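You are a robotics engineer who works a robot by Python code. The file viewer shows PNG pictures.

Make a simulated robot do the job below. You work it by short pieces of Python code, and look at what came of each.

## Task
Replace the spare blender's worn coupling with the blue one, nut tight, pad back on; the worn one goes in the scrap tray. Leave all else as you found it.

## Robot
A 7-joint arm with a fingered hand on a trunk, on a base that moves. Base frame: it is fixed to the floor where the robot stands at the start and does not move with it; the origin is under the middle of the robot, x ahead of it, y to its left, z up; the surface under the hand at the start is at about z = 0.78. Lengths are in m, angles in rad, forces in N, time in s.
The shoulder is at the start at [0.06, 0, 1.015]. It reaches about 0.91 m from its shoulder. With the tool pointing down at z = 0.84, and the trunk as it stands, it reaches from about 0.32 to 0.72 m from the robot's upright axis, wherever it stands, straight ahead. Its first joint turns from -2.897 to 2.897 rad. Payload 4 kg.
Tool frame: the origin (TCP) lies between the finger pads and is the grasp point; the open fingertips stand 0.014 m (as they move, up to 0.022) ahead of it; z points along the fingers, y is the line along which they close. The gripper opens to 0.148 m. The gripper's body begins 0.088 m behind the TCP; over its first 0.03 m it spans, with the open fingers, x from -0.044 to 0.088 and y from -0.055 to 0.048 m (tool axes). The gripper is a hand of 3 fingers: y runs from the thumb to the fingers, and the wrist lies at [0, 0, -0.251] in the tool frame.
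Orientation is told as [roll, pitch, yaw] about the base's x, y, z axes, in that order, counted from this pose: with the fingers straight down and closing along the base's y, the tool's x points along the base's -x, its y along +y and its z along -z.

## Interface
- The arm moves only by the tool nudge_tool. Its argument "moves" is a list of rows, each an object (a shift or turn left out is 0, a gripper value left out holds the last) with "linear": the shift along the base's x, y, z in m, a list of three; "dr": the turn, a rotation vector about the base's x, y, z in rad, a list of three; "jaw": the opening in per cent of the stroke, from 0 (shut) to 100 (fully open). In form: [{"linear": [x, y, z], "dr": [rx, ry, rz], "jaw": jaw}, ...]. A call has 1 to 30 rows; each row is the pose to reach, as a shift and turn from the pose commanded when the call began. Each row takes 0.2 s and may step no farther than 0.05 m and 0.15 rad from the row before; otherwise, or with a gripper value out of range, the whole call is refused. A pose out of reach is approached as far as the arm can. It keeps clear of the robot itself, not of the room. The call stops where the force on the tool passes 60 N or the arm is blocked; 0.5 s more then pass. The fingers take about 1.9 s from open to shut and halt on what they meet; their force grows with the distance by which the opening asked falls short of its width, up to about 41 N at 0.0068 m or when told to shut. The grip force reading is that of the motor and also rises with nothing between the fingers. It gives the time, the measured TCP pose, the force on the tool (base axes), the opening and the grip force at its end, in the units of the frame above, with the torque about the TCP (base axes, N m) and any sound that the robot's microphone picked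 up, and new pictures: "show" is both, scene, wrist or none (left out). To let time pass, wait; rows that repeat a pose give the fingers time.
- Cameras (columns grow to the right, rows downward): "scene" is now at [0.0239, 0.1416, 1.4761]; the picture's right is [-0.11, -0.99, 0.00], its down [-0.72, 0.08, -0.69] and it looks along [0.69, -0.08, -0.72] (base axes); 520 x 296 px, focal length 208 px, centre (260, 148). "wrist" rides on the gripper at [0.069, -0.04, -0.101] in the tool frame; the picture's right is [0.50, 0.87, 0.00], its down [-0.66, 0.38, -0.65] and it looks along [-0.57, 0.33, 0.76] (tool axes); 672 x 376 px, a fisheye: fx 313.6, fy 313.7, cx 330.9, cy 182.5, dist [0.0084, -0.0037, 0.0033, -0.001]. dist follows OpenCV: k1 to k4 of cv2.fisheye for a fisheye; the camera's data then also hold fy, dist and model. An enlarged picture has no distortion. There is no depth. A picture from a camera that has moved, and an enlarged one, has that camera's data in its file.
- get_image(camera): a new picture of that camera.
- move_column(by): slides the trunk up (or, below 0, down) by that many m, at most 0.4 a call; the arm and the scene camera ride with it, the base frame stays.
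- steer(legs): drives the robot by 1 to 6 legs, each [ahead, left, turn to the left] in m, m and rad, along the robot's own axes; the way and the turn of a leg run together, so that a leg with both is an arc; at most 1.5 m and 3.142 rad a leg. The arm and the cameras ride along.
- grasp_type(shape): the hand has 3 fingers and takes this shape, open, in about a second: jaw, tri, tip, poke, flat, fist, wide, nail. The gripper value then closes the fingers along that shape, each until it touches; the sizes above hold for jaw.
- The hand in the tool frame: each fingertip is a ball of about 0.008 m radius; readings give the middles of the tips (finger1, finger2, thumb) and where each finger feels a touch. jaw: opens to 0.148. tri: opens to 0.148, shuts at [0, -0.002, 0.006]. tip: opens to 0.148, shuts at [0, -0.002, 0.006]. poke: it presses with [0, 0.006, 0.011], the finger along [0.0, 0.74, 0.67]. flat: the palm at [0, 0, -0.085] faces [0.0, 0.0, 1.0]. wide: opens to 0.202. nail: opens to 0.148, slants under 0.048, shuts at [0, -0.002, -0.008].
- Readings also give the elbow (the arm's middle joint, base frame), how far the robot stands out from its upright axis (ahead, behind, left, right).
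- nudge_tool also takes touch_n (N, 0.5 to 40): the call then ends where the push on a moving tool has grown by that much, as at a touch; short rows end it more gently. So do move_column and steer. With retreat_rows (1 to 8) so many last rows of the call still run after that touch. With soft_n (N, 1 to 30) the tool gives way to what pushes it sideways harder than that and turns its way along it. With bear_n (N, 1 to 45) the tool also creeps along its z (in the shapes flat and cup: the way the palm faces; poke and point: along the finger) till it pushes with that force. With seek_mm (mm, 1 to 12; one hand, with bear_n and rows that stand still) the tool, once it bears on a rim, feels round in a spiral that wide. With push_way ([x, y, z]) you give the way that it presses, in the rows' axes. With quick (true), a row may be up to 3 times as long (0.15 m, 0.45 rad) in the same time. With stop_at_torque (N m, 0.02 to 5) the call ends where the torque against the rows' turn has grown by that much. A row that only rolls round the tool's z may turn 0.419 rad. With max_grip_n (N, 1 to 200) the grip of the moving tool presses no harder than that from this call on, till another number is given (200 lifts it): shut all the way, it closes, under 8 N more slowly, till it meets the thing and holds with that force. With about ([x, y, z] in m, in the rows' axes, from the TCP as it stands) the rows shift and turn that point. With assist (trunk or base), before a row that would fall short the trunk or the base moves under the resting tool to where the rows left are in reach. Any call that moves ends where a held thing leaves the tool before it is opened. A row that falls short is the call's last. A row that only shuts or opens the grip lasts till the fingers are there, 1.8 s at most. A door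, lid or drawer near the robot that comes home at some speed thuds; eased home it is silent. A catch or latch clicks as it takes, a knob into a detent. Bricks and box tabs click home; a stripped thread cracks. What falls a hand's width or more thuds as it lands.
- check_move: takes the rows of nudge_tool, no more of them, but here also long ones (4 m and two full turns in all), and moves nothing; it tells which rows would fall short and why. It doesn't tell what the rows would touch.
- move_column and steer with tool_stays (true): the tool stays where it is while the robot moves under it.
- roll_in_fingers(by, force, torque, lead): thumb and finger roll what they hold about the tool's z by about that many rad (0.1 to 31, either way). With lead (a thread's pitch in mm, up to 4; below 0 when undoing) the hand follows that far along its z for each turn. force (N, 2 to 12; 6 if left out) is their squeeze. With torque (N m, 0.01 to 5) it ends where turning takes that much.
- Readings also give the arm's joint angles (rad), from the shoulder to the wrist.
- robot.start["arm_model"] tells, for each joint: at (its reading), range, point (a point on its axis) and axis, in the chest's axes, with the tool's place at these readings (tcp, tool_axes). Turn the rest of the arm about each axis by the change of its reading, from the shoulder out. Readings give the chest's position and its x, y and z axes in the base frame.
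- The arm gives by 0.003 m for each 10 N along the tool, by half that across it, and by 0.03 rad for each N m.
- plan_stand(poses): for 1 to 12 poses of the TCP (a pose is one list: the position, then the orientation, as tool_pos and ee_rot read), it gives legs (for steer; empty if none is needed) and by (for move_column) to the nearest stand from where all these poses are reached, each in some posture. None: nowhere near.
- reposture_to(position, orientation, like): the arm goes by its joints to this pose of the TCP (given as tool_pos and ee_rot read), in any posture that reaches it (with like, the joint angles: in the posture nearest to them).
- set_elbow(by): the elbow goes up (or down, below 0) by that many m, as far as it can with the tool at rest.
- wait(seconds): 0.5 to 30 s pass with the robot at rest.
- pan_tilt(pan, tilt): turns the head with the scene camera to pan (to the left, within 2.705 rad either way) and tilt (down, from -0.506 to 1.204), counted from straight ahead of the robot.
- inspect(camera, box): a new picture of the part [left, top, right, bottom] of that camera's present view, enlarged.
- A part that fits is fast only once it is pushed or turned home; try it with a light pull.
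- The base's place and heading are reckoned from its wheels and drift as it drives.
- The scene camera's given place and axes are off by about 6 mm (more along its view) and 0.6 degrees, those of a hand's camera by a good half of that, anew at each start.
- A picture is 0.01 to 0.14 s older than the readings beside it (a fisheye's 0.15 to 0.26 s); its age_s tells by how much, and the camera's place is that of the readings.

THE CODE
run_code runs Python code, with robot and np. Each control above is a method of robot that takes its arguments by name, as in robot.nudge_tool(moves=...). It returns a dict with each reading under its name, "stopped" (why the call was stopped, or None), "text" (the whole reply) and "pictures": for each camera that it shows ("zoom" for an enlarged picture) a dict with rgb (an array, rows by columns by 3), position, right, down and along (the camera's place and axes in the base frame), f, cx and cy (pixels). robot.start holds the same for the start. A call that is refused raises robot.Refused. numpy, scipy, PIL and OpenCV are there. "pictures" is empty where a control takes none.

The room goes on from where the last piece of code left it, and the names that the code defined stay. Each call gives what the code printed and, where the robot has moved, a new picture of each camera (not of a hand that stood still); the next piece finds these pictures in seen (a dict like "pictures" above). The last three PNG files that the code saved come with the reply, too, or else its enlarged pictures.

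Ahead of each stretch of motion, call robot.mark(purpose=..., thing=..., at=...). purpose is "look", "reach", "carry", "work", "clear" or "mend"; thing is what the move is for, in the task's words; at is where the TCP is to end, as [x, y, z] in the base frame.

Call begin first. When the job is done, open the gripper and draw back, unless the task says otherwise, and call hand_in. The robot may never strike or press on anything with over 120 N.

Request:
begin()

```text
The code runs in /workdir/runs/start0.
time_s: 0.0
tool_pos: [0.3877, -0.0788, 1.1136]
ee_rot: [-0.001, 0.001, -0.002]
wrist_force: [-0.8, 0.2, -0.8]
moment: [-0.02, 0.0, 0.01]
grip_width: 0.1479
grasp_force: 0.1
shape: jaw
fingertips: [[0.0707, 0.0409, 0.0061], [-0.0708, 0.0414, 0.0059], [-0.0001, -0.082, 0.0062]]
joint angles: [-0.115, -0.079, -0.325, 1.723, -0.024, 1.494, -1.777]
elbow: [0.0693, -0.0095, 1.3551]
trunk travel left (down, up): [-0.45, 0.14]
robot x, y, heading: [0.003, 0.0007, -0.001]
stands out: [0.47, 0.285, 0.327, 0.261]
chest position: [0.0006, 0.0001, 1.0155]
chest axes: [[1.0, 0.0, 0.0], [0.0, 1.0, -0.0001], [0.0, 0.0001, 1.0]]
head pan, tilt: [-0.112, 0.806]
at 0 s; pictures: scene, wrist
```

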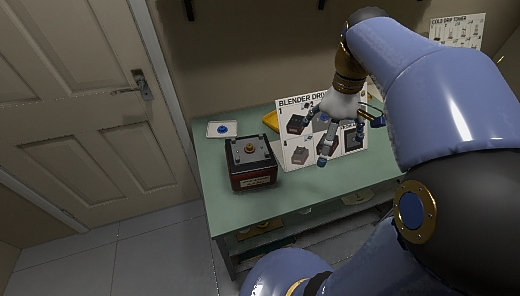

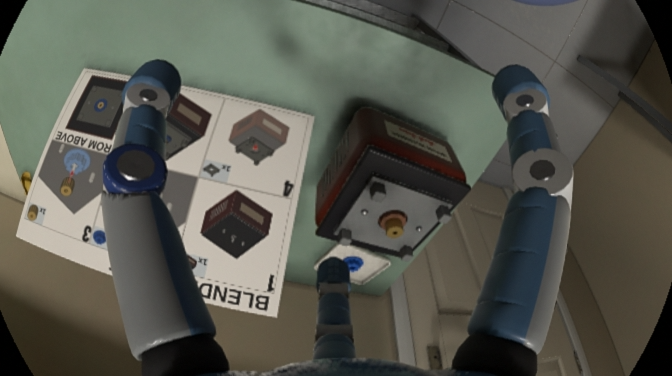

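```python
import PIL.Image as I, cv2
print(robot.start.keys())
print(robot.start['arm_model'])
def save(p,name,scale=1):
    im=I.fromarray(np.asarray(p['rgb']).astype('uint8'))
    if scale!=1: im=im.resize((int(im.width*scale),int(im.height*scale)),I.LANCZOS)
    im.save(name)
r=robot.inspect(camera='scene',box=[190,80,400,200]); print(r['text']); save(r['pictures']['zoom'],'a.png')
r=robot.inspect(camera='wrist',box=[0,50,330,330]); save(r['pictures']['zoom'],'b.png'); print({k:v for k,v in r['pictures']['zoom'].items() if k!='rgb'}, r['pictures']['zoom']['rgb'].shape)
r=robot.inspect(camera='wrist',box=[300,90,490,300]); save(r['pictures']['zoom'],'c.png')
```

```text
dict_keys(['stopped', 'text', 'time_s', 'tool_pos', 'ee_rot', 'wrist_force', 'moment', 'grip_width', 'grasp_force', 'shape', 'fingertips', 'joint angles', 'elbow', 'trunk travel left (down, up)', 'robot x, y, heading', 'stands out', 'chest position', 'chest axes', 'head pan, tilt', 'pictures', 'arm_model'])
{'at': [-0.11467, -0.07924, -0.32393, 1.72316, -0.02531, 1.49365, -1.77727], 'range': [[-2.86234, 2.86234], [-1.46608, 2.05949], [-2.56563, 2.56563], [0.03491, 2.56563], [-2.86234, 2.86234], [-2.00713, 2.00713], [-3.00197, 3.00197]], 'point': [[0.06, 0.0, -0.1617], [0.06, -0.0001, 0.0002], [0.0521, -0.001, 0.1009], [0.0691, -0.0107, 0.3385], [0.1727, -0.0333, 0.3669], [0.3873, -0.0783, 0.3499], [0.3873, -0.0783, 0.2799]], 'axis': [[0.0, 0.0001, -1.0], [-0.1145, 0.9934, 0.0001], [-0.0786, -0.0091, 0.9969], [0.2068, 0.9781, 0.0253], [0.9759, -0.2043, -0.0771], [0.2049, 0.9788, 0.0], [0.0, 0.0, -1.0]], 'slides': [False, False, False, False, False, False, False], 'tcp': [0.3873, -0.0783, 0.0993], 'tool_axes': [[-1.0, -0.0001, 0.0], [-0.0001, 1.0, 0.0], [0.0, 0.0, -1.0]]}
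2.47 times; it has an f, cx and cy of its own
{'position': array([ 0.3159, -0.1186,  1.2138]), 'right': array([-0.5   ,  0.866 ,  0.0009]), 'down': array([0.6559, 0.378 , 0.6534]), 'along': array([ 0.5655,  0.3273, -0.757 ]), 'f': 156.7, 'cx': 335.8, 'cy': 335.8, 'age_s': 0.16} (672, 672, 3)
at 0 s; pictures: a.png, b.png, c.png
```

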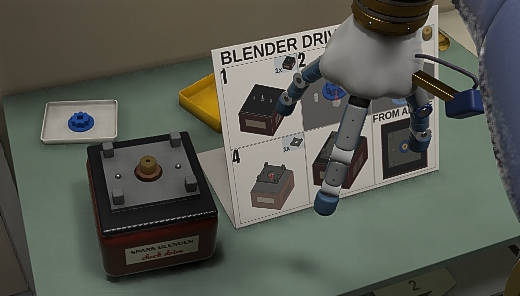

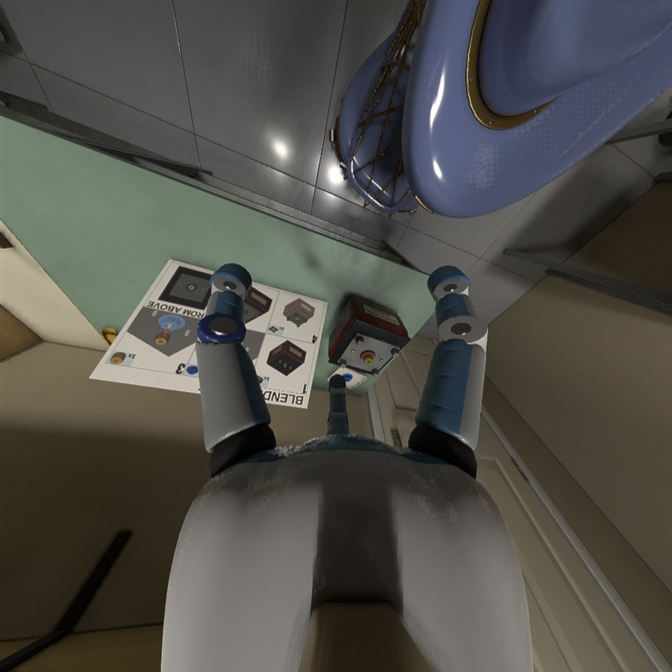

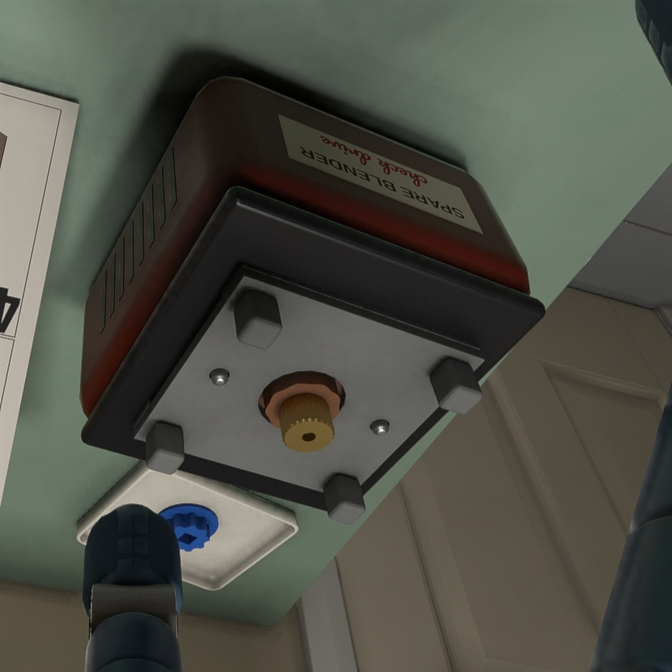

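```python
r=robot.inspect(camera='scene',box=[270,85,380,175]); print(r['text']); save(r['pictures']['zoom'],'a.png',2)
r=robot.inspect(camera='wrist',box=[170,90,320,300]); p=r['pictures']['zoom']; I.fromarray(p['rgb'][::-1,::-1]).save('b.png')
r=robot.inspect(camera='wrist',box=[15,65,160,260]); p=r['pictures']['zoom']; I.fromarray(p['rgb'][::-1,::-1]).save('c.png')
```

```text
3.29 times; it has an f, cx and cy of its own
at 0 s; pictures: a.png, b.png, c.png
```

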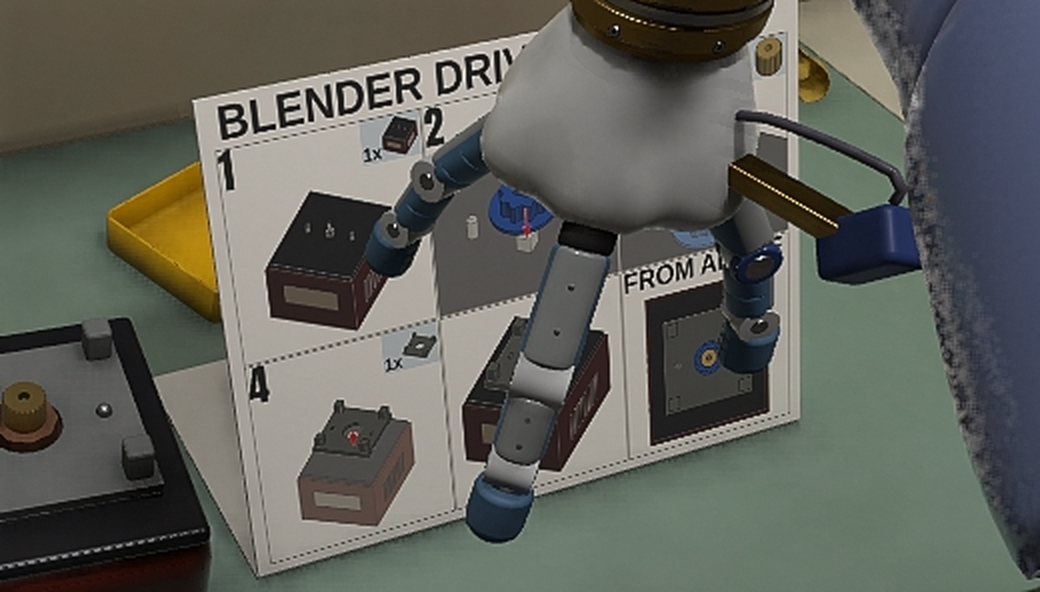

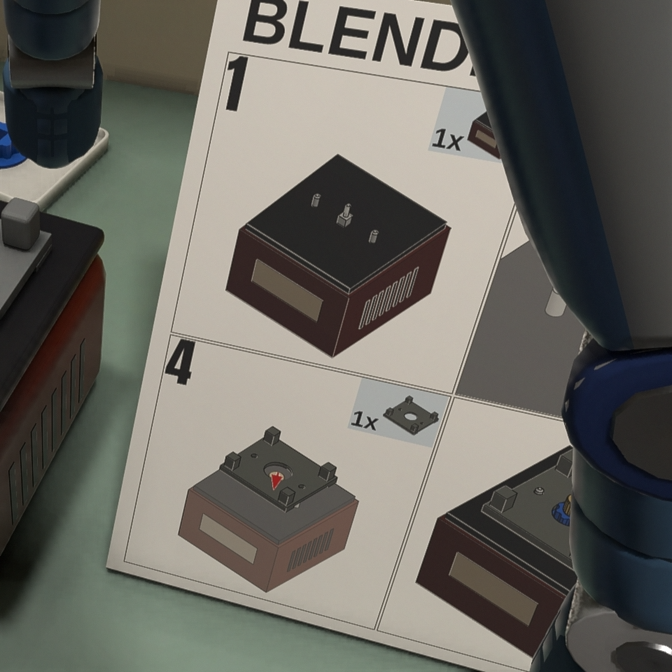

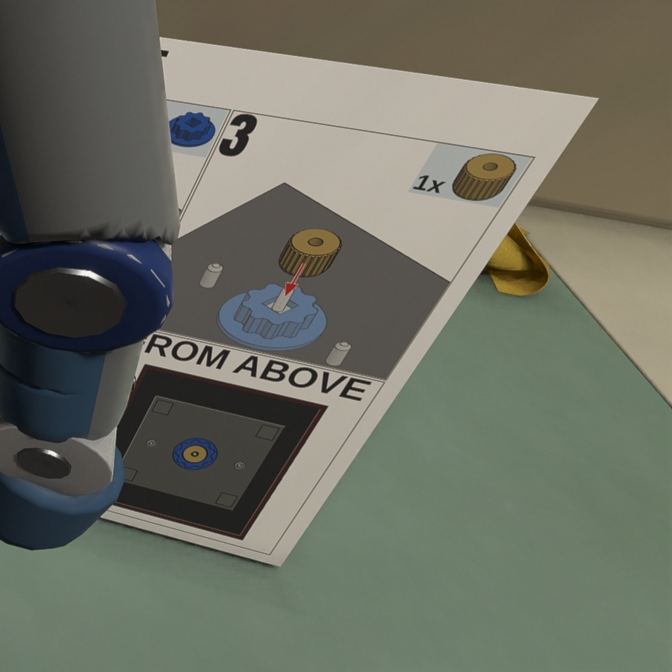

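```python
Z={}
def zoom(cam,box,name,scale=1):
    r=robot.inspect(camera=cam,box=box); p=r['pictures']['zoom']; save(p,name+'.png',scale); Z[name]=p
    print(name,p['rgb'].shape,{k:(np.round(v,4) if not isinstance(v,str) else v) for k,v in p.items() if k!='rgb'})
    return p
zoom('scene',[215,125,295,175],'s1',2)
zoom('scene',[195,100,295,150],'s2',2)
zoom('wrist',[350,180,440,270],'w1')
```

```text
s1 (296, 520, 3) {'position': array([0.0239, 0.1416, 1.4761]), 'right': array([-1.114e-01, -9.938e-01,  1.000e-04]), 'down': array([-0.7169,  0.0803, -0.6926]), 'along': array([ 0.6883, -0.0772, -0.7213]), 'f': np.float64(1228.4), 'cx': np.float64(289.6), 'cy': np.float64(136.2), 'age_s': np.float64(0.043)}
s2 (296, 520, 3) {'position': array([0.0239, 0.1416, 1.4761]), 'right': array([-1.114e-01, -9.938e-01,  1.000e-04]), 'down': array([-0.7169,  0.0803, -0.6926]), 'along': array([ 0.6883, -0.0772, -0.7213]), 'f': np.float64(1079.0), 'cx': np.float64(338.0), 'cy': np.float64(267.6), 'age_s': np.float64(0.043)}
w1 (672, 672, 3) {'position': array([ 0.3159, -0.1186,  1.2138]), 'right': array([-0.5   ,  0.866 ,  0.0009]), 'down': array([0.6559, 0.378 , 0.6534]), 'along': array([ 0.5655,  0.3273, -0.757 ]), 'f': np.float64(2158.0), 'cx': np.float64(-131.3), 'cy': np.float64(23.0), 'age_s': np.float64(0.16)}
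at 0 s; pictures: s1.png, s2.png, w1.png
```

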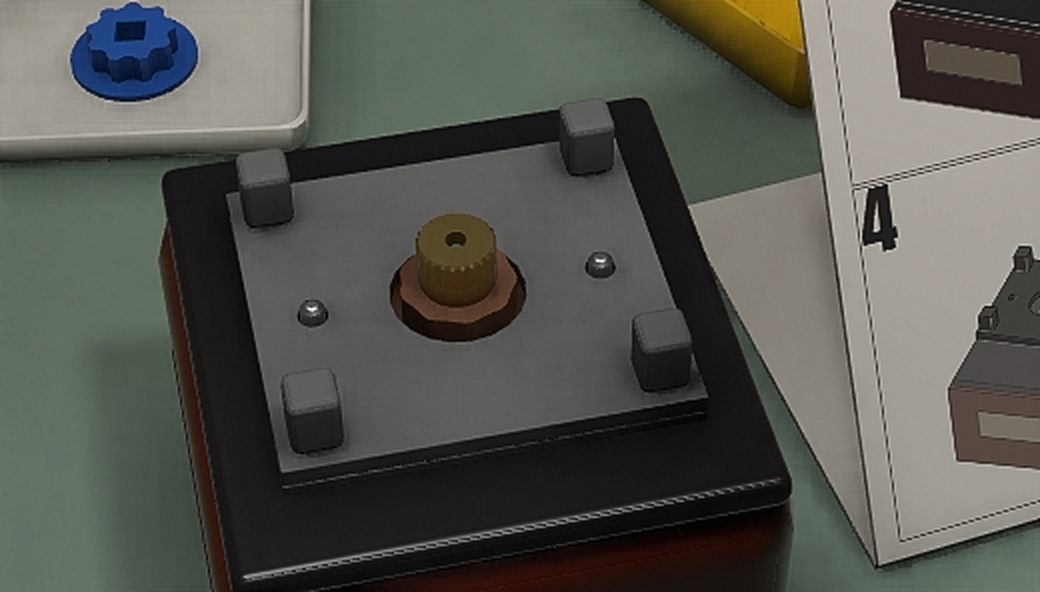

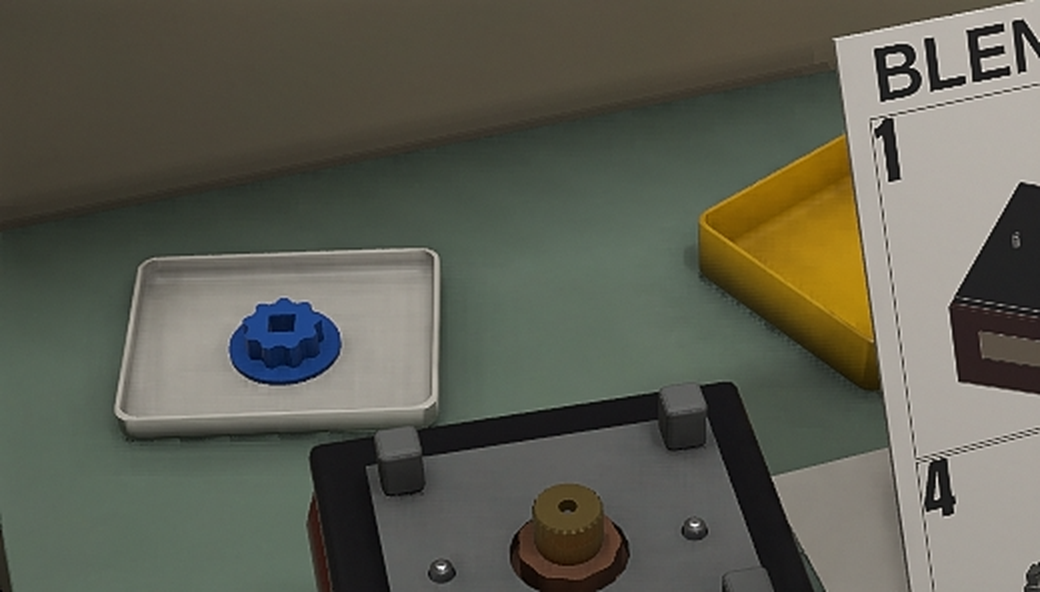

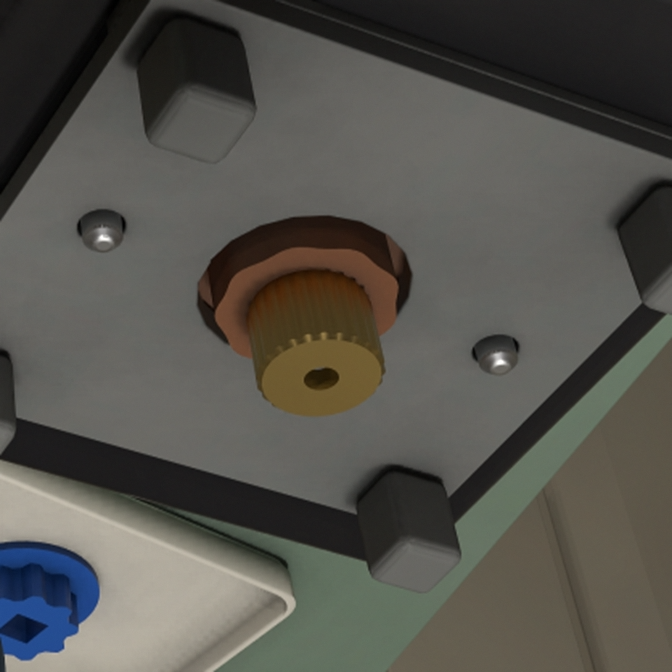

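```python
def ray(p,u,v,scale=1):
    if scale!=1: u=(u+0.5)/scale-0.5; v=(v+0.5)/scale-0.5
    d=np.array(p['along'])+np.array(p['right'])*(u-p['cx'])/p['f']+np.array(p['down'])*(v-p['cy'])/p['f']
    return np.array(p['position']),d/np.linalg.norm(d)
def tri(*rs):
    A=np.zeros((3,3));b=np.zeros(3)
    for o,d in rs:
        M=np.eye(3)-np.outer(d,d);A+=M;b+=M@o
    x=np.linalg.solve(A,b)
    return x,[round(float(np.linalg.norm(np.cross(x-o,d))),4) for o,d in rs]
def onz(r,z):
    o,d=r; return o+d*(z-o[2])/d[2]
def proj(p,X,scale=1):
    d=np.array(X)-p['position']; z=d@p['along']
    return ((np.array([p['cx']+p['f']*(d@p['right'])/z,p['cy']+p['f']*(d@p['down'])/z])+0.5)*scale-0.5)
np.set_printoptions(precision=4,suppress=True)
for n,a,b in [('nut',(456,239),(321,378)),('pinR',(600,260),(103,238)),('pinL',(312,308),(499,360)),('postFR',(661,329),(200,125)),('postBL',(263,165),(418,566)),('blue',(130,31),(22,628))]:
    print(n,tri(ray(Z['s1'],*a,2),ray(Z['w1'],*b)))
for n,a in [('card bl',(878,567)),('card back',(692,207)),('tray',(800,105))]:
    print(n,onz(ray(Z['s1'],*a,2),0.78))
zoom('scene',[180,60,420,260],'s3',2)
zoom('scene',[350,0,520,100],'s4',2)
zoom('wrist',[305,225,405,305],'w2')
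```

```text
nut (array([0.5535, 0.1204, 0.9415]), [0.0007, 0.0007])
pinR (array([0.5591, 0.0752, 0.9212]), [0.0005, 0.0005])
pinL (array([0.548 , 0.1661, 0.9217]), [0.0006, 0.0006])
postFR (array([0.5126, 0.0626, 0.938 ]), [0.0006, 0.0006])
postBL (array([0.5944, 0.1784, 0.9398]), [0.0004, 0.0004])
blue (array([0.8369, 0.2426, 0.7949]), [0.0001, 0.0001])
card bl [ 0.5337 -0.0213  0.78  ]
card back [0.7197 0.018  0.78  ]
tray [ 0.7751 -0.0358  0.78  ]
s3 (296, 520, 3) {'position': array([0.0239, 0.1416, 1.4761]), 'right': array([-0.1114, -0.9938,  0.0001]), 'down': array([-0.7169,  0.0803, -0.6926]), 'along': array([ 0.6883, -0.0772, -0.7213]), 'f': np.float64(307.1), 'cx': np.float64(200.8), 'cy': np.float64(130.2), 'age_s': np.float64(0.043)}
s4 (296, 520, 3) {'position': array([0.0239, 0.1416, 1.4761]), 'right': array([-0.1114, -0.9938,  0.0001]), 'down': array([-0.7169,  0.0803, -0.6926]), 'along': array([ 0.6883, -0.0772, -0.7213]), 'f': np.float64(614.2), 'cx': np.float64(-249.6), 'cy': np.float64(438.1), 'age_s': np.float64(0.043)}
w2 (672, 672, 3) {'position': array([ 0.3159, -0.1186,  1.2138]), 'right': array([-0.5   ,  0.866 ,  0.0009]), 'down': array([0.6559, 0.378 , 0.6534]), 'along': array([ 0.5655,  0.3273, -0.757 ]), 'f': np.float64(1971.3), 'cx': np.float64(171.6), 'cy': np.float64(-212.0), 'age_s': np.float64(0.16)}
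at 0 s; pictures: s3.png, s4.png, w2.png
```

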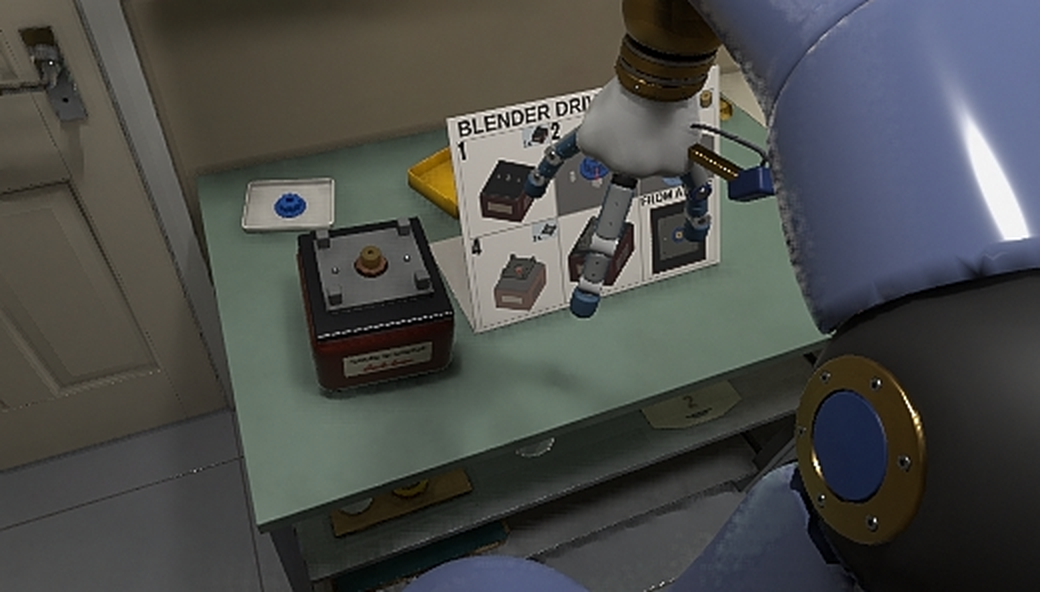

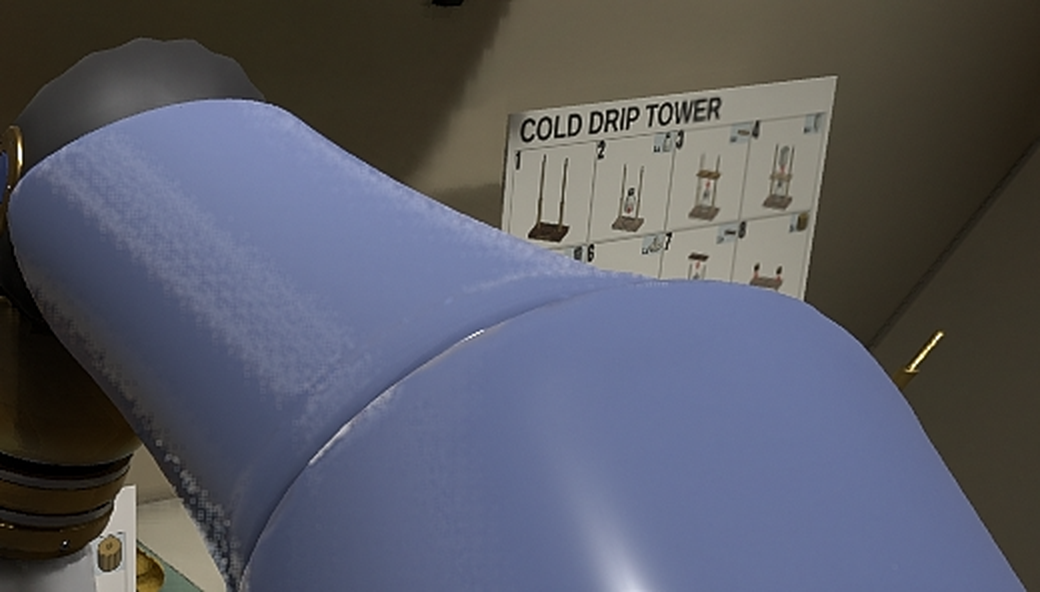

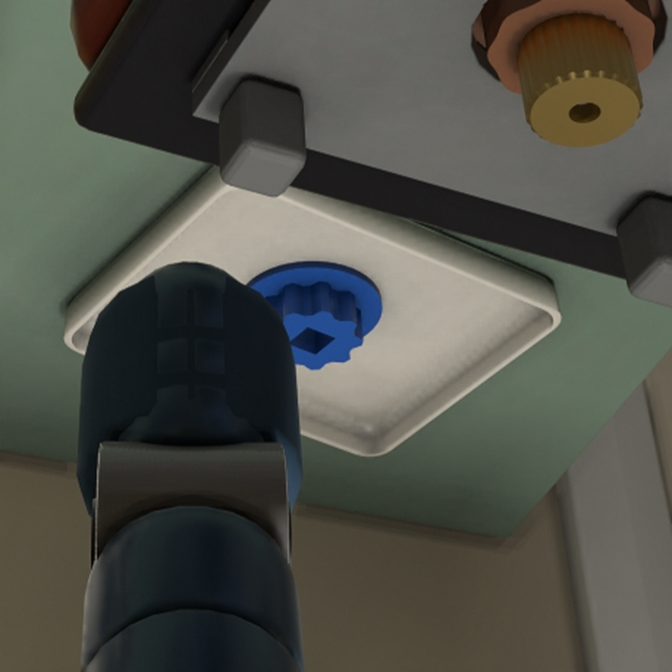

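```python
for n,a in [('table FL',(258,524)),('table F right',(828,343)),('table BL',(198,174)),('table back',(445,133)),('card bl',(476,333)),('card br',(720,262)),('blender bottom FL',(322,394)),('blender bottom FR',(452,368)),('table R',(765,118))]:
    print(n,onz(ray(Z['s3'],*a,2),0.78))
for n,a in [('tray L',(703,215)),('tray F',(868,340)),('tray B',(845,137))]:
    print(n,onz(ray(Z['s2'],*a,2),0.81))
for n,a in [('tray L',(700,270)),('tray F',(868,388))]:
    print(n,onz(ray(Z['s2'],*a,2),0.78))
for n,a in [('dish',(140,260)),('dish',(437,250)),('dish',(437,410)),('dish',(117,417))]:
    print(n,onz(ray(Z['s2'],*a,2),0.793))
for n,a in [('leg FL',(300,590)),('wall/floor',(225,410)),('wall floor',(10,470))]:
    print(n,onz(ray(Z['s3'],*a,2),0.0))
W0=robot.start['pictures']['wrist']; S0=robot.start['pictures']['scene']
def fray(p,u,v):
    K=np.array([[313.6,0,330.9],[0,313.7,182.5],[0,0,1]]);D=np.array([0.0084,-0.0037,0.0033,-0.001])
    x,y=cv2.fisheye.undistortPoints(np.array([[[u,v]]],float),K,D)[0,0]
    d=np.array(p['along'])+x*np.array(p['right'])+y*np.array(p['down'])
    return np.array(p['position']),d/np.linalg.norm(d)
print('card TL',tri(fray(W0,277,317),ray(Z['s3'],447,117,2)))
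print('card TR',tri(fray(W0,16,237),ray(Z['s3'],719,66,2)))
print('card BL',tri(fray(W0,314,116),ray(Z['s3'],476,333,2)))
print('card BR',tri(fray(W0,84,69),ray(Z['s3'],720,262,2)))
for P in ([[0.837,0.243,0.80,0,0,0]],[[0.837,0.243,0.80,0,0,0],[0.553,0.12,0.93,0,0,0],[0.83,-0.03,0.85,0,0,0]]):
    print(robot.plan_stand(poses=P)['text'])
```

```text
table FL [0.3024 0.2718 0.78  ]
table F right [ 0.4646 -0.5047  0.78  ]
table BL [0.9472 0.4115 0.78  ]
table back [ 1.0249 -0.0554  0.78  ]
card bl [ 0.5363 -0.0209  0.78  ]
card br [ 0.6303 -0.4282  0.78  ]
blender bottom FL [0.4612 0.1974 0.78  ]
blender bottom FR [0.4821 0.0226 0.78  ]
table R [ 1.0048 -0.7073  0.78  ]
tray L [0.8786 0.0324 0.81  ]
tray F [ 0.7759 -0.0331  0.81  ]
tray B [ 0.9355 -0.0488  0.81  ]
tray L [0.8725 0.0344 0.78  ]
tray F [ 0.7754 -0.0349  0.78  ]
dish [0.8956 0.3139 0.793 ]
dish [0.8871 0.166  0.793 ]
dish [0.7686 0.1701 0.793 ]
dish [0.7804 0.3176 0.793 ]
leg FL [0.4599 0.3186 0.    ]
wall/floor [0.9307 0.5214 0.    ]
wall floor [0.8187 1.0431 0.    ]
card TL (array([0.6816, 0.011 , 1.0413]), [0.0011, 0.0011])
card TR (array([ 0.7655, -0.3914,  1.0431]), [0.0012, 0.0012])
card BL (array([ 0.5363, -0.0217,  0.7781]), [0.0012, 0.0012])
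card BR (array([ 0.627 , -0.4271,  0.7832]), [0.0015, 0.0015])
legs: [[0.45, 0.6, 0.0]]
by: 0.0
legs: None
by: None
at 0 s; pictures: scene, wrist
```

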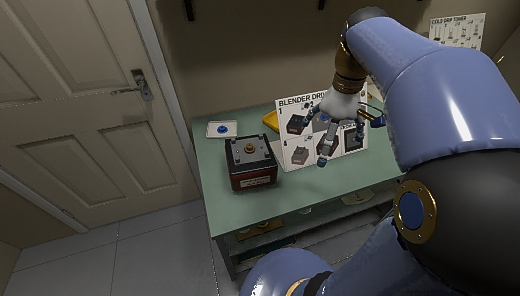

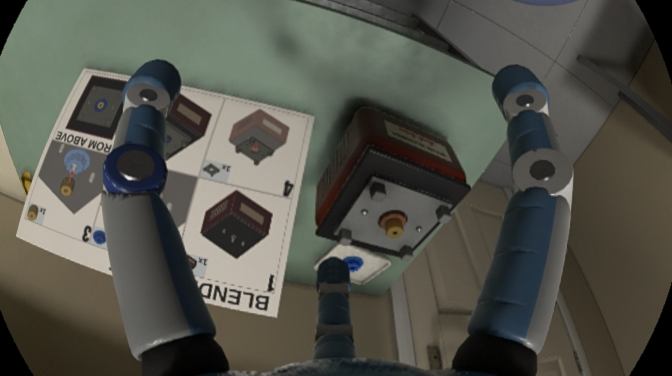

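```python
for yaw in (0,-0.8,-1.57,-2.4):
  for tr in ([0.85,-0.02,0.83,0,0,yaw],None):
    P=[[0.837,0.243,0.80,0,0,yaw],[0.553,0.12,0.93,0,0,yaw],[0.553,0.12,1.02,0,0,yaw]]+([tr] if tr else [])
    print(yaw,tr is not None,robot.plan_stand(poses=P)['text'].replace('\n',' '))
zoom('wrist',[450,0,672,200],'w3')
zoom('scene',[0,100,280,296],'s5',2)
zoom('wrist',[480,50,590,200],'w4')
```

```text
0 True legs: None by: None
0 False legs: [[0.45, 0.6, 0.0]] by: 0.1
-0.8 True legs: None by: None
-0.8 False legs: [[0.45, 0.6, 0.0]] by: 0.1
-1.57 True legs: None by: None
-1.57 False legs: [[0.45, 0.6, 0.0]] by: 0.1
-2.4 True legs: None by: None
-2.4 False legs: [[0.45, 0.6, 0.0]] by: 0.1
w3 (672, 672, 3) {'position': array([ 0.3159, -0.1186,  1.2138]), 'right': array([-0.5   ,  0.866 ,  0.0009]), 'down': array([0.6559, 0.378 , 0.6534]), 'along': array([ 0.5655,  0.3273, -0.757 ]), 'f': np.float64(299.9), 'cx': np.float64(28.7), 'cy': np.float64(643.0), 'age_s': np.float64(0.16)}
s5 (296, 520, 3) {'position': array([0.0239, 0.1416, 1.4761]), 'right': array([-0.1114, -0.9938,  0.0001]), 'down': array([-0.7169,  0.0803, -0.6926]), 'along': array([ 0.6883, -0.0772, -0.7213]), 'f': np.float64(313.4), 'cx': np.float64(392.7), 'cy': np.float64(72.5), 'age_s': np.float64(0.043)}
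w4 (672, 672, 3) {'position': array([ 0.3159, -0.1186,  1.2138]), 'right': array([-0.5   ,  0.866 ,  0.0009]), 'down': array([0.6559, 0.378 , 0.6534]), 'along': array([ 0.5655,  0.3273, -0.757 ]), 'f': np.float64(997.4), 'cx': np.float64(-506.6), 'cy': np.float64(599.2), 'age_s': np.float64(0.16)}
at 0 s; pictures: scene, wrist, w3.png, s5.png, w4.png
```

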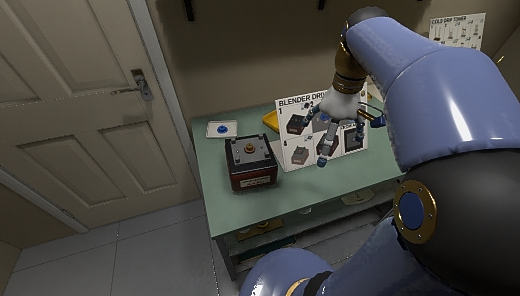

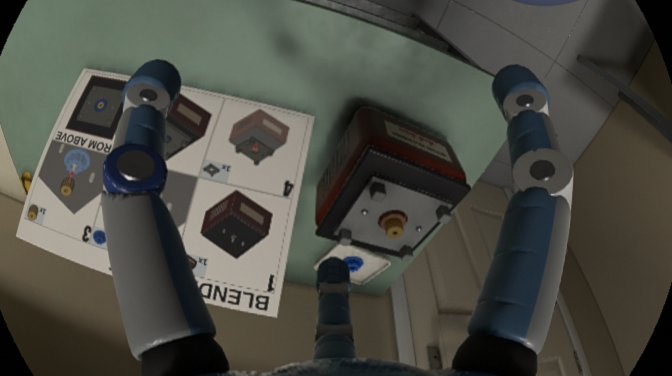

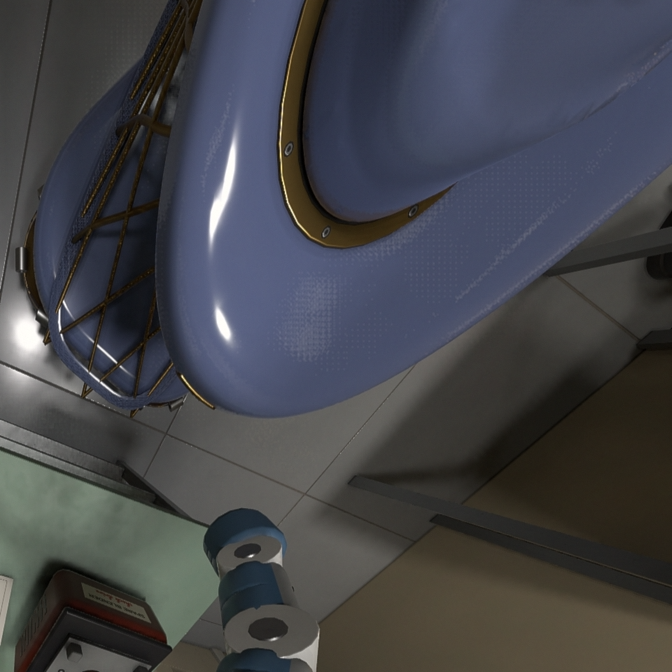

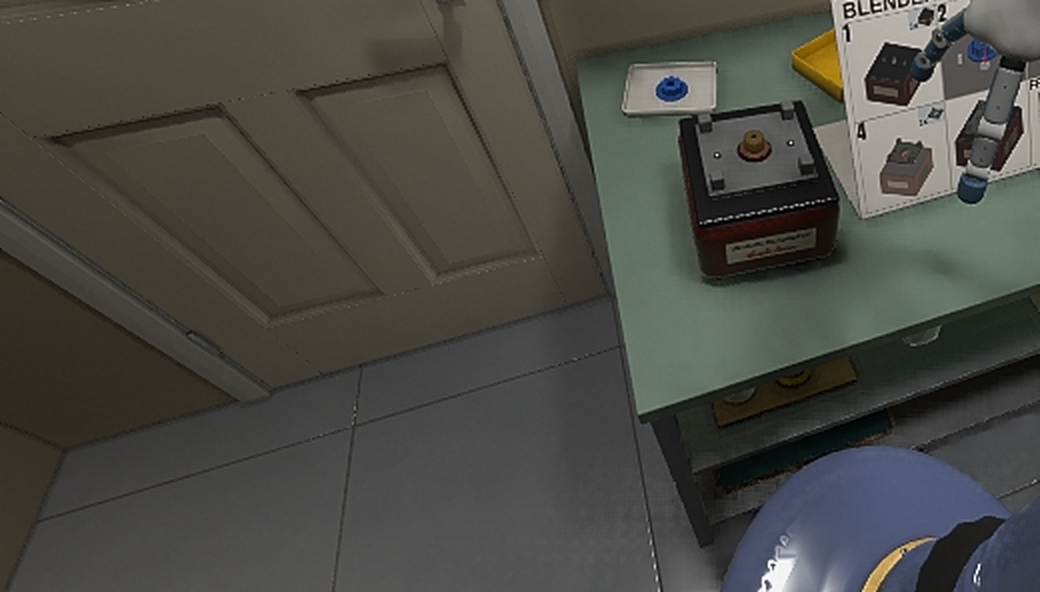

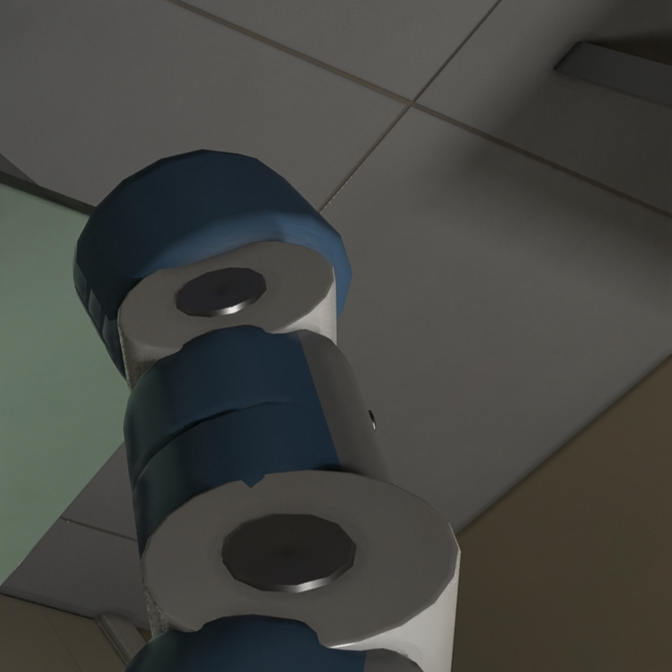

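```python
O=np.array([0.302,0.272]); U=np.array([0.977,0.212]); V=np.array([-0.212,0.977])
def uv(x): d=np.array(x)[:2]-O; return np.array([d@U,d@V])
for n,a in [('foot1',(352,480)),('foot1b',(432,520)),('foot2',(550,272)),('foot2b',(640,340)),('wall',(320,620)),('dark',(655,250)),('table leg',(125,465))]:
    x=onz(ray(Z['w3'],*a),0); print(n,x,uv(x))
for n,a in [('corner',(65,450)),('wall',(8,590)),('door',(270,392)),('door r',(610,296)),('tleg',(706,545))]:
    x=onz(ray(Z['s5'],*a,2),0); print(n,x,uv(x))
```

```text
foot1 [-0.0446  1.0343  0.    ] [-0.177   0.8183]
foot1b [-0.1298  1.4664  0.    ] [-0.1686  1.2585]
foot2 [-0.5496  0.9409  0.    ] [-0.6902  0.8341]
foot2b [-0.6415  1.3484  0.    ] [-0.6936  1.2517]
wall [0.3604 1.5969 0.    ] [0.3379 1.2821]
dark [-0.6921  1.1171  0.    ] [-0.7921  1.0365]
table leg [0.3325 0.2855 0.    ] [0.0327 0.0067]
corner [0.6771 1.6832 0.    ] [0.6657 1.2992]
wall [0.4112 1.6183 0.    ] [0.3921 1.2922]
door [ 0.7637  1.2888 -0.    ] [0.6666 0.8956]
door r [0.9343 0.5091 0.    ] [0.668  0.0976]
tleg [0.3357 0.2694 0.    ] [ 0.0323 -0.0097]
at 0 s; pictures: none, as the robot has not moved
```

```python
robot.mark(purpose="look",thing="the way to the bench's left end",at=[0.388,-0.079,1.114])
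r=robot.pan_tilt(pan=1.25,tilt=0.95); print(r['text'])
Z['s6']=r['pictures']['scene']; save(Z['s6'],'s6.png',2)
```

```text
time_s: 1.9
tool_pos: [0.3877, -0.0788, 1.1136]
ee_rot: [-0.001, 0.001, -0.002]
wrist_force: [0.4, -0.7, -0.4]
moment: [0.01, -0.01, -0.03]
grip_width: 0.1479
grasp_force: 0.0
shape: jaw
fingertips: [[0.0707, 0.0409, 0.0061], [-0.0708, 0.0414, 0.0059], [-0.0001, -0.082, 0.0062]]
joint angles: [-0.115, -0.079, -0.325, 1.723, -0.026, 1.494, -1.777]
elbow: [0.0693, -0.0095, 1.3551]
trunk travel left (down, up): [-0.45, 0.14]
robot x, y, heading: [0.003, 0.0007, -0.001]
stands out: [0.47, 0.285, 0.273, 0.261]
chest position: [0.0006, 0.0, 1.0155]
chest axes: [[1.0, 0.0, 0.0], [0.0, 1.0, 0.0], [0.0, 0.0, 1.0]]
head pan, tilt: [1.248, 0.949]
at 2 s; pictures: scene, wrist, s6.png
```

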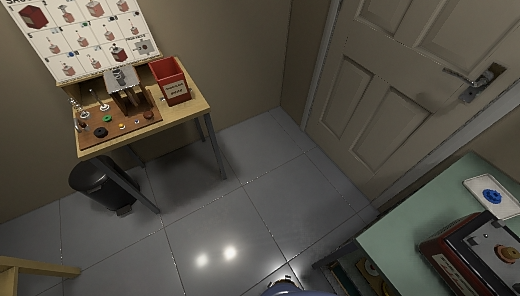

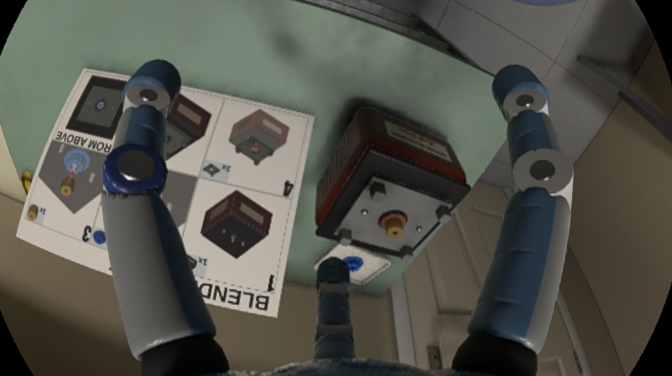

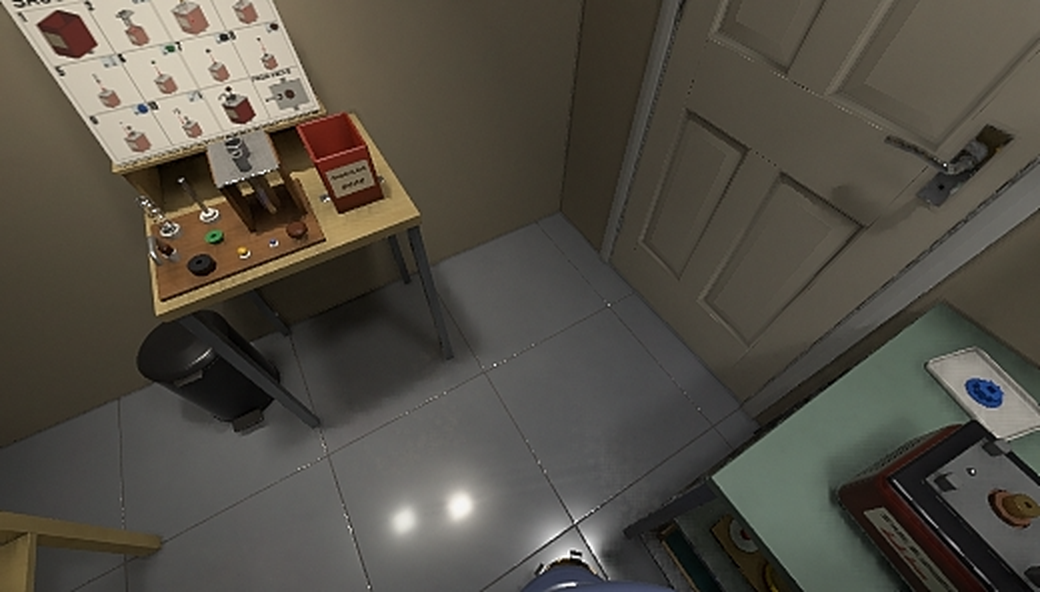

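```python
for n,a,z in [('other table corner',(421,215),0.78),('other c2',(157,314),0.78),('bench FL',(711,478),0.78),('bench BL',(941,302),0.78),('handle',(888,141),1.0),('handle',(950,167),1.0)]:
    x=onz(ray(Z['s6'],*a,2),z); print(n,x,uv(x))
x,e=tri(ray(Z['s6'],888,141,2),ray(S0,111,93)); print('handle tip',x,uv(x),e)
print('pad top z',tri(ray(Z['s1'],601,266,2),ray(Z['w1'],101,228)),tri(ray(Z['s1'],313,314,2),ray(Z['w1'],496,354)))
for n,a,z in [('padBL',(228,193),0.917),('padFL',(281,471),0.917),('padFR',(706,397),0.917),('holeL',(391,297),0.917),('holeR',(527,290),0.917),('topBL',(165,172),0.909),('topBR',(645,97),0.909),('topFR',(790,482),0.909),('topFL',(240,580),0.909),('nutL',(416,240),0.9415),('nutR',(496,238),0.9415)]:
    x=onz(ray(Z['s1'],*a,2),z); print(n,x,uv(x))
for n,a in [('dish',(140,260)),('dish',(437,250)),('dish',(437,410)),('dish',(117,417))]:
    print(n,uv(onz(ray(Z['s2'],*a,2),0.793)))
zoom('wrist',[395,180,470,240],'w5')
zoom('wrist',[320,165,395,240],'w6')
```

```text
other table corner [-0.0286  0.9881  0.78  ] [-0.1712  0.7697]
other c2 [-0.5734  0.8754  0.78  ] [-0.7273  0.7751]
bench FL [0.2895 0.2684 0.78  ] [-0.013  -0.0008]
bench BL [0.9172 0.4085 0.78  ] [0.63   0.0029]
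handle [0.8402 0.6621 1.    ] [0.6085 0.267 ]
handle [0.882  0.5663 1.    ] [0.6291 0.1646]
handle tip [0.8133 0.6487 1.0236] [0.5795 0.2597] [0.0085, 0.0085]
pad top z (array([0.5589, 0.0749, 0.9186]), [0.0006, 0.0006]) (array([0.548 , 0.1661, 0.9196]), [0.001, 0.001])
padBL [0.606  0.1916 0.917 ] [ 0.28  -0.143]
padFL [0.4872 0.1776 0.917 ] [ 0.161  -0.1315]
padFR [0.5017 0.0498 0.917 ] [ 0.148  -0.2595]
holeL [0.5536 0.1415 0.917 ] [ 0.2182 -0.1808]
holeR [0.5519 0.099  0.917 ] [ 0.2075 -0.222 ]
topBL [0.6267 0.213  0.909 ] [ 0.3048 -0.1265]
topBR [0.6458 0.0493 0.909 ] [ 0.2887 -0.2905]
topFR [0.4729 0.0286 0.909 ] [ 0.1154 -0.274 ]
topFL [0.455  0.1909 0.909 ] [ 0.1323 -0.1117]
nutL [0.5535 0.1325 0.9415] [ 0.2161 -0.1896]
nutR [0.5516 0.1082 0.9415] [ 0.2091 -0.213 ]
dish [ 0.5888 -0.0849]
dish [ 0.5491 -0.2276]
dish [ 0.4343 -0.1985]
dish [ 0.477  -0.0569]
w5 (672, 672, 3) {'position': array([ 0.3159, -0.1186,  1.2138]), 'right': array([-0.5   ,  0.866 ,  0.0008]), 'down': array([0.6559, 0.378 , 0.6534]), 'along': array([ 0.5655,  0.3273, -0.757 ]), 'f': np.float64(2465.8), 'cx': np.float64(-511.3), 'cy': np.float64(101.8), 'age_s': np.float64(0.166)}
w6 (672, 672, 3) {'position': array([ 0.3159, -0.1186,  1.2138]), 'right': array([-0.5   ,  0.866 ,  0.0008]), 'down': array([0.6559, 0.378 , 0.6534]), 'along': array([ 0.5655,  0.3273, -0.757 ]), 'f': np.float64(2506.8), 'cx': np.float64(117.4), 'cy': np.float64(171.2), 'age_s': np.float64(0.166)}
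at 2 s; pictures: w5.png, w6.png
```

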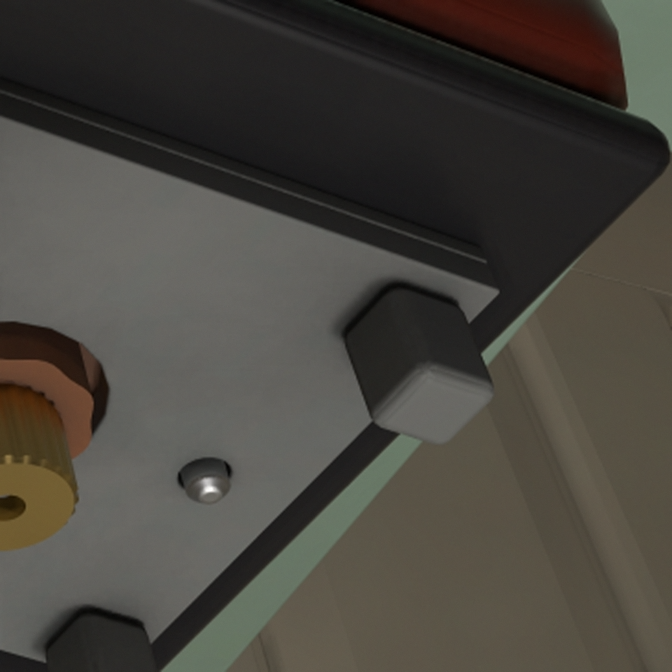

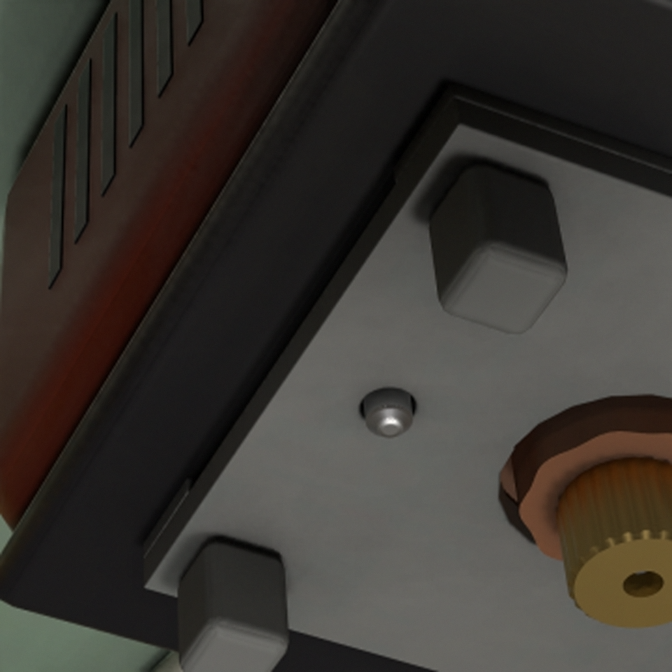

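```python
zoom('wrist',[0,150,250,376],'w7')
zoom('wrist',[400,150,672,376],'w8')
for a in [(190,20),(321,9)]:
    o,d=ray(S0,*a); t=(0.665-uv(o)[0])/(d[:2]@U); x=o+t*d; print(x,uv(x))
```

```text
w7 (672, 672, 3) {'position': array([ 0.3159, -0.1186,  1.2138]), 'right': array([-0.5   ,  0.866 ,  0.0008]), 'down': array([0.6559, 0.378 , 0.6534]), 'along': array([ 0.5655,  0.3273, -0.757 ]), 'f': np.float64(290.2), 'cx': np.float64(622.2), 'cy': np.float64(49.5), 'age_s': np.float64(0.166)}
w8 (672, 672, 3) {'position': array([ 0.3159, -0.1186,  1.2138]), 'right': array([-0.5   ,  0.866 ,  0.0008]), 'down': array([0.6559, 0.378 , 0.6534]), 'along': array([ 0.5655,  0.3273, -0.757 ]), 'f': np.float64(289.2), 'cx': np.float64(51.6), 'cy': np.float64(51.6), 'age_s': np.float64(0.166)}
[0.9741 0.3112 1.2369] [ 0.665  -0.1042]
[ 1.0978 -0.2585  1.2328] [ 0.665 -0.687]
at 2 s; pictures: w7.png, w8.png
```

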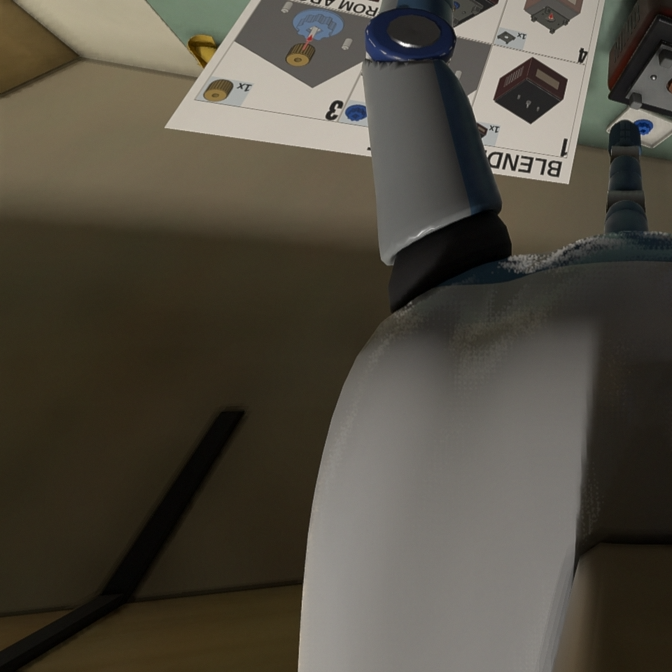

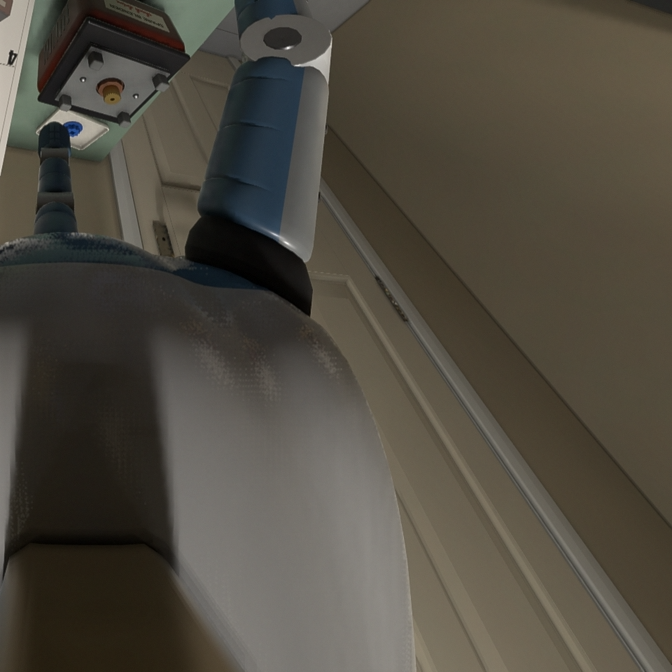

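```python
for a in [(233,410),(118,597),(300,582)]:
    o,d=ray(Z['w7'],*a); t=(0.665-uv(o)[0])/(d[:2]@U); x=o+t*d; print(x,uv(x))
zs=x[2]
x=onz(ray(Z['w7'],5,668),zs-0.01); print(x,uv(x))
from scipy.spatial.transform import Rotation as Rot
from scipy.optimize import least_squares
AM=robot.start['arm_model']
def fk(q):
    T=np.eye(4); pts=[]
    for i in range(7):
        p=np.array(AM['point'][i]); a=np.array(AM['axis'][i]); a/=np.linalg.norm(a)
        pts.append(T[:3,:3]@p+T[:3,3])
        Ri=Rot.from_rotvec(a*(q[i]-AM['at'][i])).as_matrix()
        Ti=np.eye(4); Ti[:3,:3]=Ri; Ti[:3,3]=p-Ri@p
        T=T@Ti
    return T[:3,:3]@np.array(AM['tcp'])+T[:3,3], T[:3,:3]@np.array(AM['tool_axes']).T, np.array(pts)
R0=np.diag([-1.,1,-1])
def Rtool(rpy): return Rot.from_euler('xyz',rpy).as_matrix()@R0
def ik(pos,R,q0):
    lo,hi=np.array(AM['range']).T
    def f(q):
        p,Rq,_=fk(q); return np.r_[(p-pos)*10,Rot.from_matrix(Rq@R.T).as_rotvec(),0.003*(q-q0)]
    s=least_squares(f,np.clip(q0,lo+1e-3,hi-1e-3),bounds=(lo,hi)); return s.x,np.linalg.norm(s.fun[:6])
q0=np.array(AM['at'])
for name,p,rpy in [('pad',[0.52,-0.08,0.925],[0,0,-1.57]),('padup',[0.52,-0.08,0.98],[0,0,-1.57]),('padset',[0.365,0.07,0.795],[0,0,-1.57]),('blue',[0.46,0.22,0.80],[0,0,-1.57]),('tray',[0.74,0.2,0.81],[0,0,0])]:
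  for tilt in ([0] if name!='tray' else [0,0.2,0.3]):
    R=Rot.from_rotvec(np.array([0.26,-0.965,0])*tilt).as_matrix()@Rtool(rpy)
    q,e=ik(np.array(p)-[0,0,1.0155],R,q0); print(name,tilt,q,round(e,4),'elbow',fk(q)[2][3]+[0,0,1.0155])
```

```text
[ 1.0976 -0.2575  1.2342] [ 0.665 -0.686]
[ 1.0969 -0.2543  1.3525] [ 0.665  -0.6827]
[ 1.0633 -0.0995  1.3556] [ 0.665  -0.5243]
[ 0.9454 -0.266   1.3456] [ 0.5145 -0.6621]
pad 0 [-0.266   0.4747 -0.579   1.6866  0.2896  1.0671 -0.4043] 0.0 elbow [0.2399 0.0283 1.3011]
padup 0 [-0.2519  0.4084 -0.5617  1.592   0.2283  1.2075 -0.355 ] 0.0 elbow [0.2217 0.0215 1.3124]
padset 0 [-0.7837  0.3902 -0.6159  2.3763  0.485   0.4908 -0.2318] 0.0 elbow [0.1851 0.0949 1.3157]
blue 0 [-0.9312  0.6709 -0.5583  1.8407  0.4921  0.7714  0.1084] 0.0 elbow [0.2149 0.1758 1.2601]
tray 0 [-0.2893  1.4005 -0.03    0.2204  0.0302  1.3619 -1.288 ] 0.1712 elbow [0.3842 0.0953 1.0368]
tray 0.2 [-0.3217  1.2995 -0.1604  0.4355  0.1586  1.212  -1.3178] 0.0001 elbow [0.3787 0.1    1.0712]
tray 0.3 [-0.3532  1.1272 -0.1678  0.8071  0.176   0.9176 -1.3535] 0.0 elbow [0.3618 0.1048 1.1277]
at 2 s; pictures: none, as the robot has not moved
```

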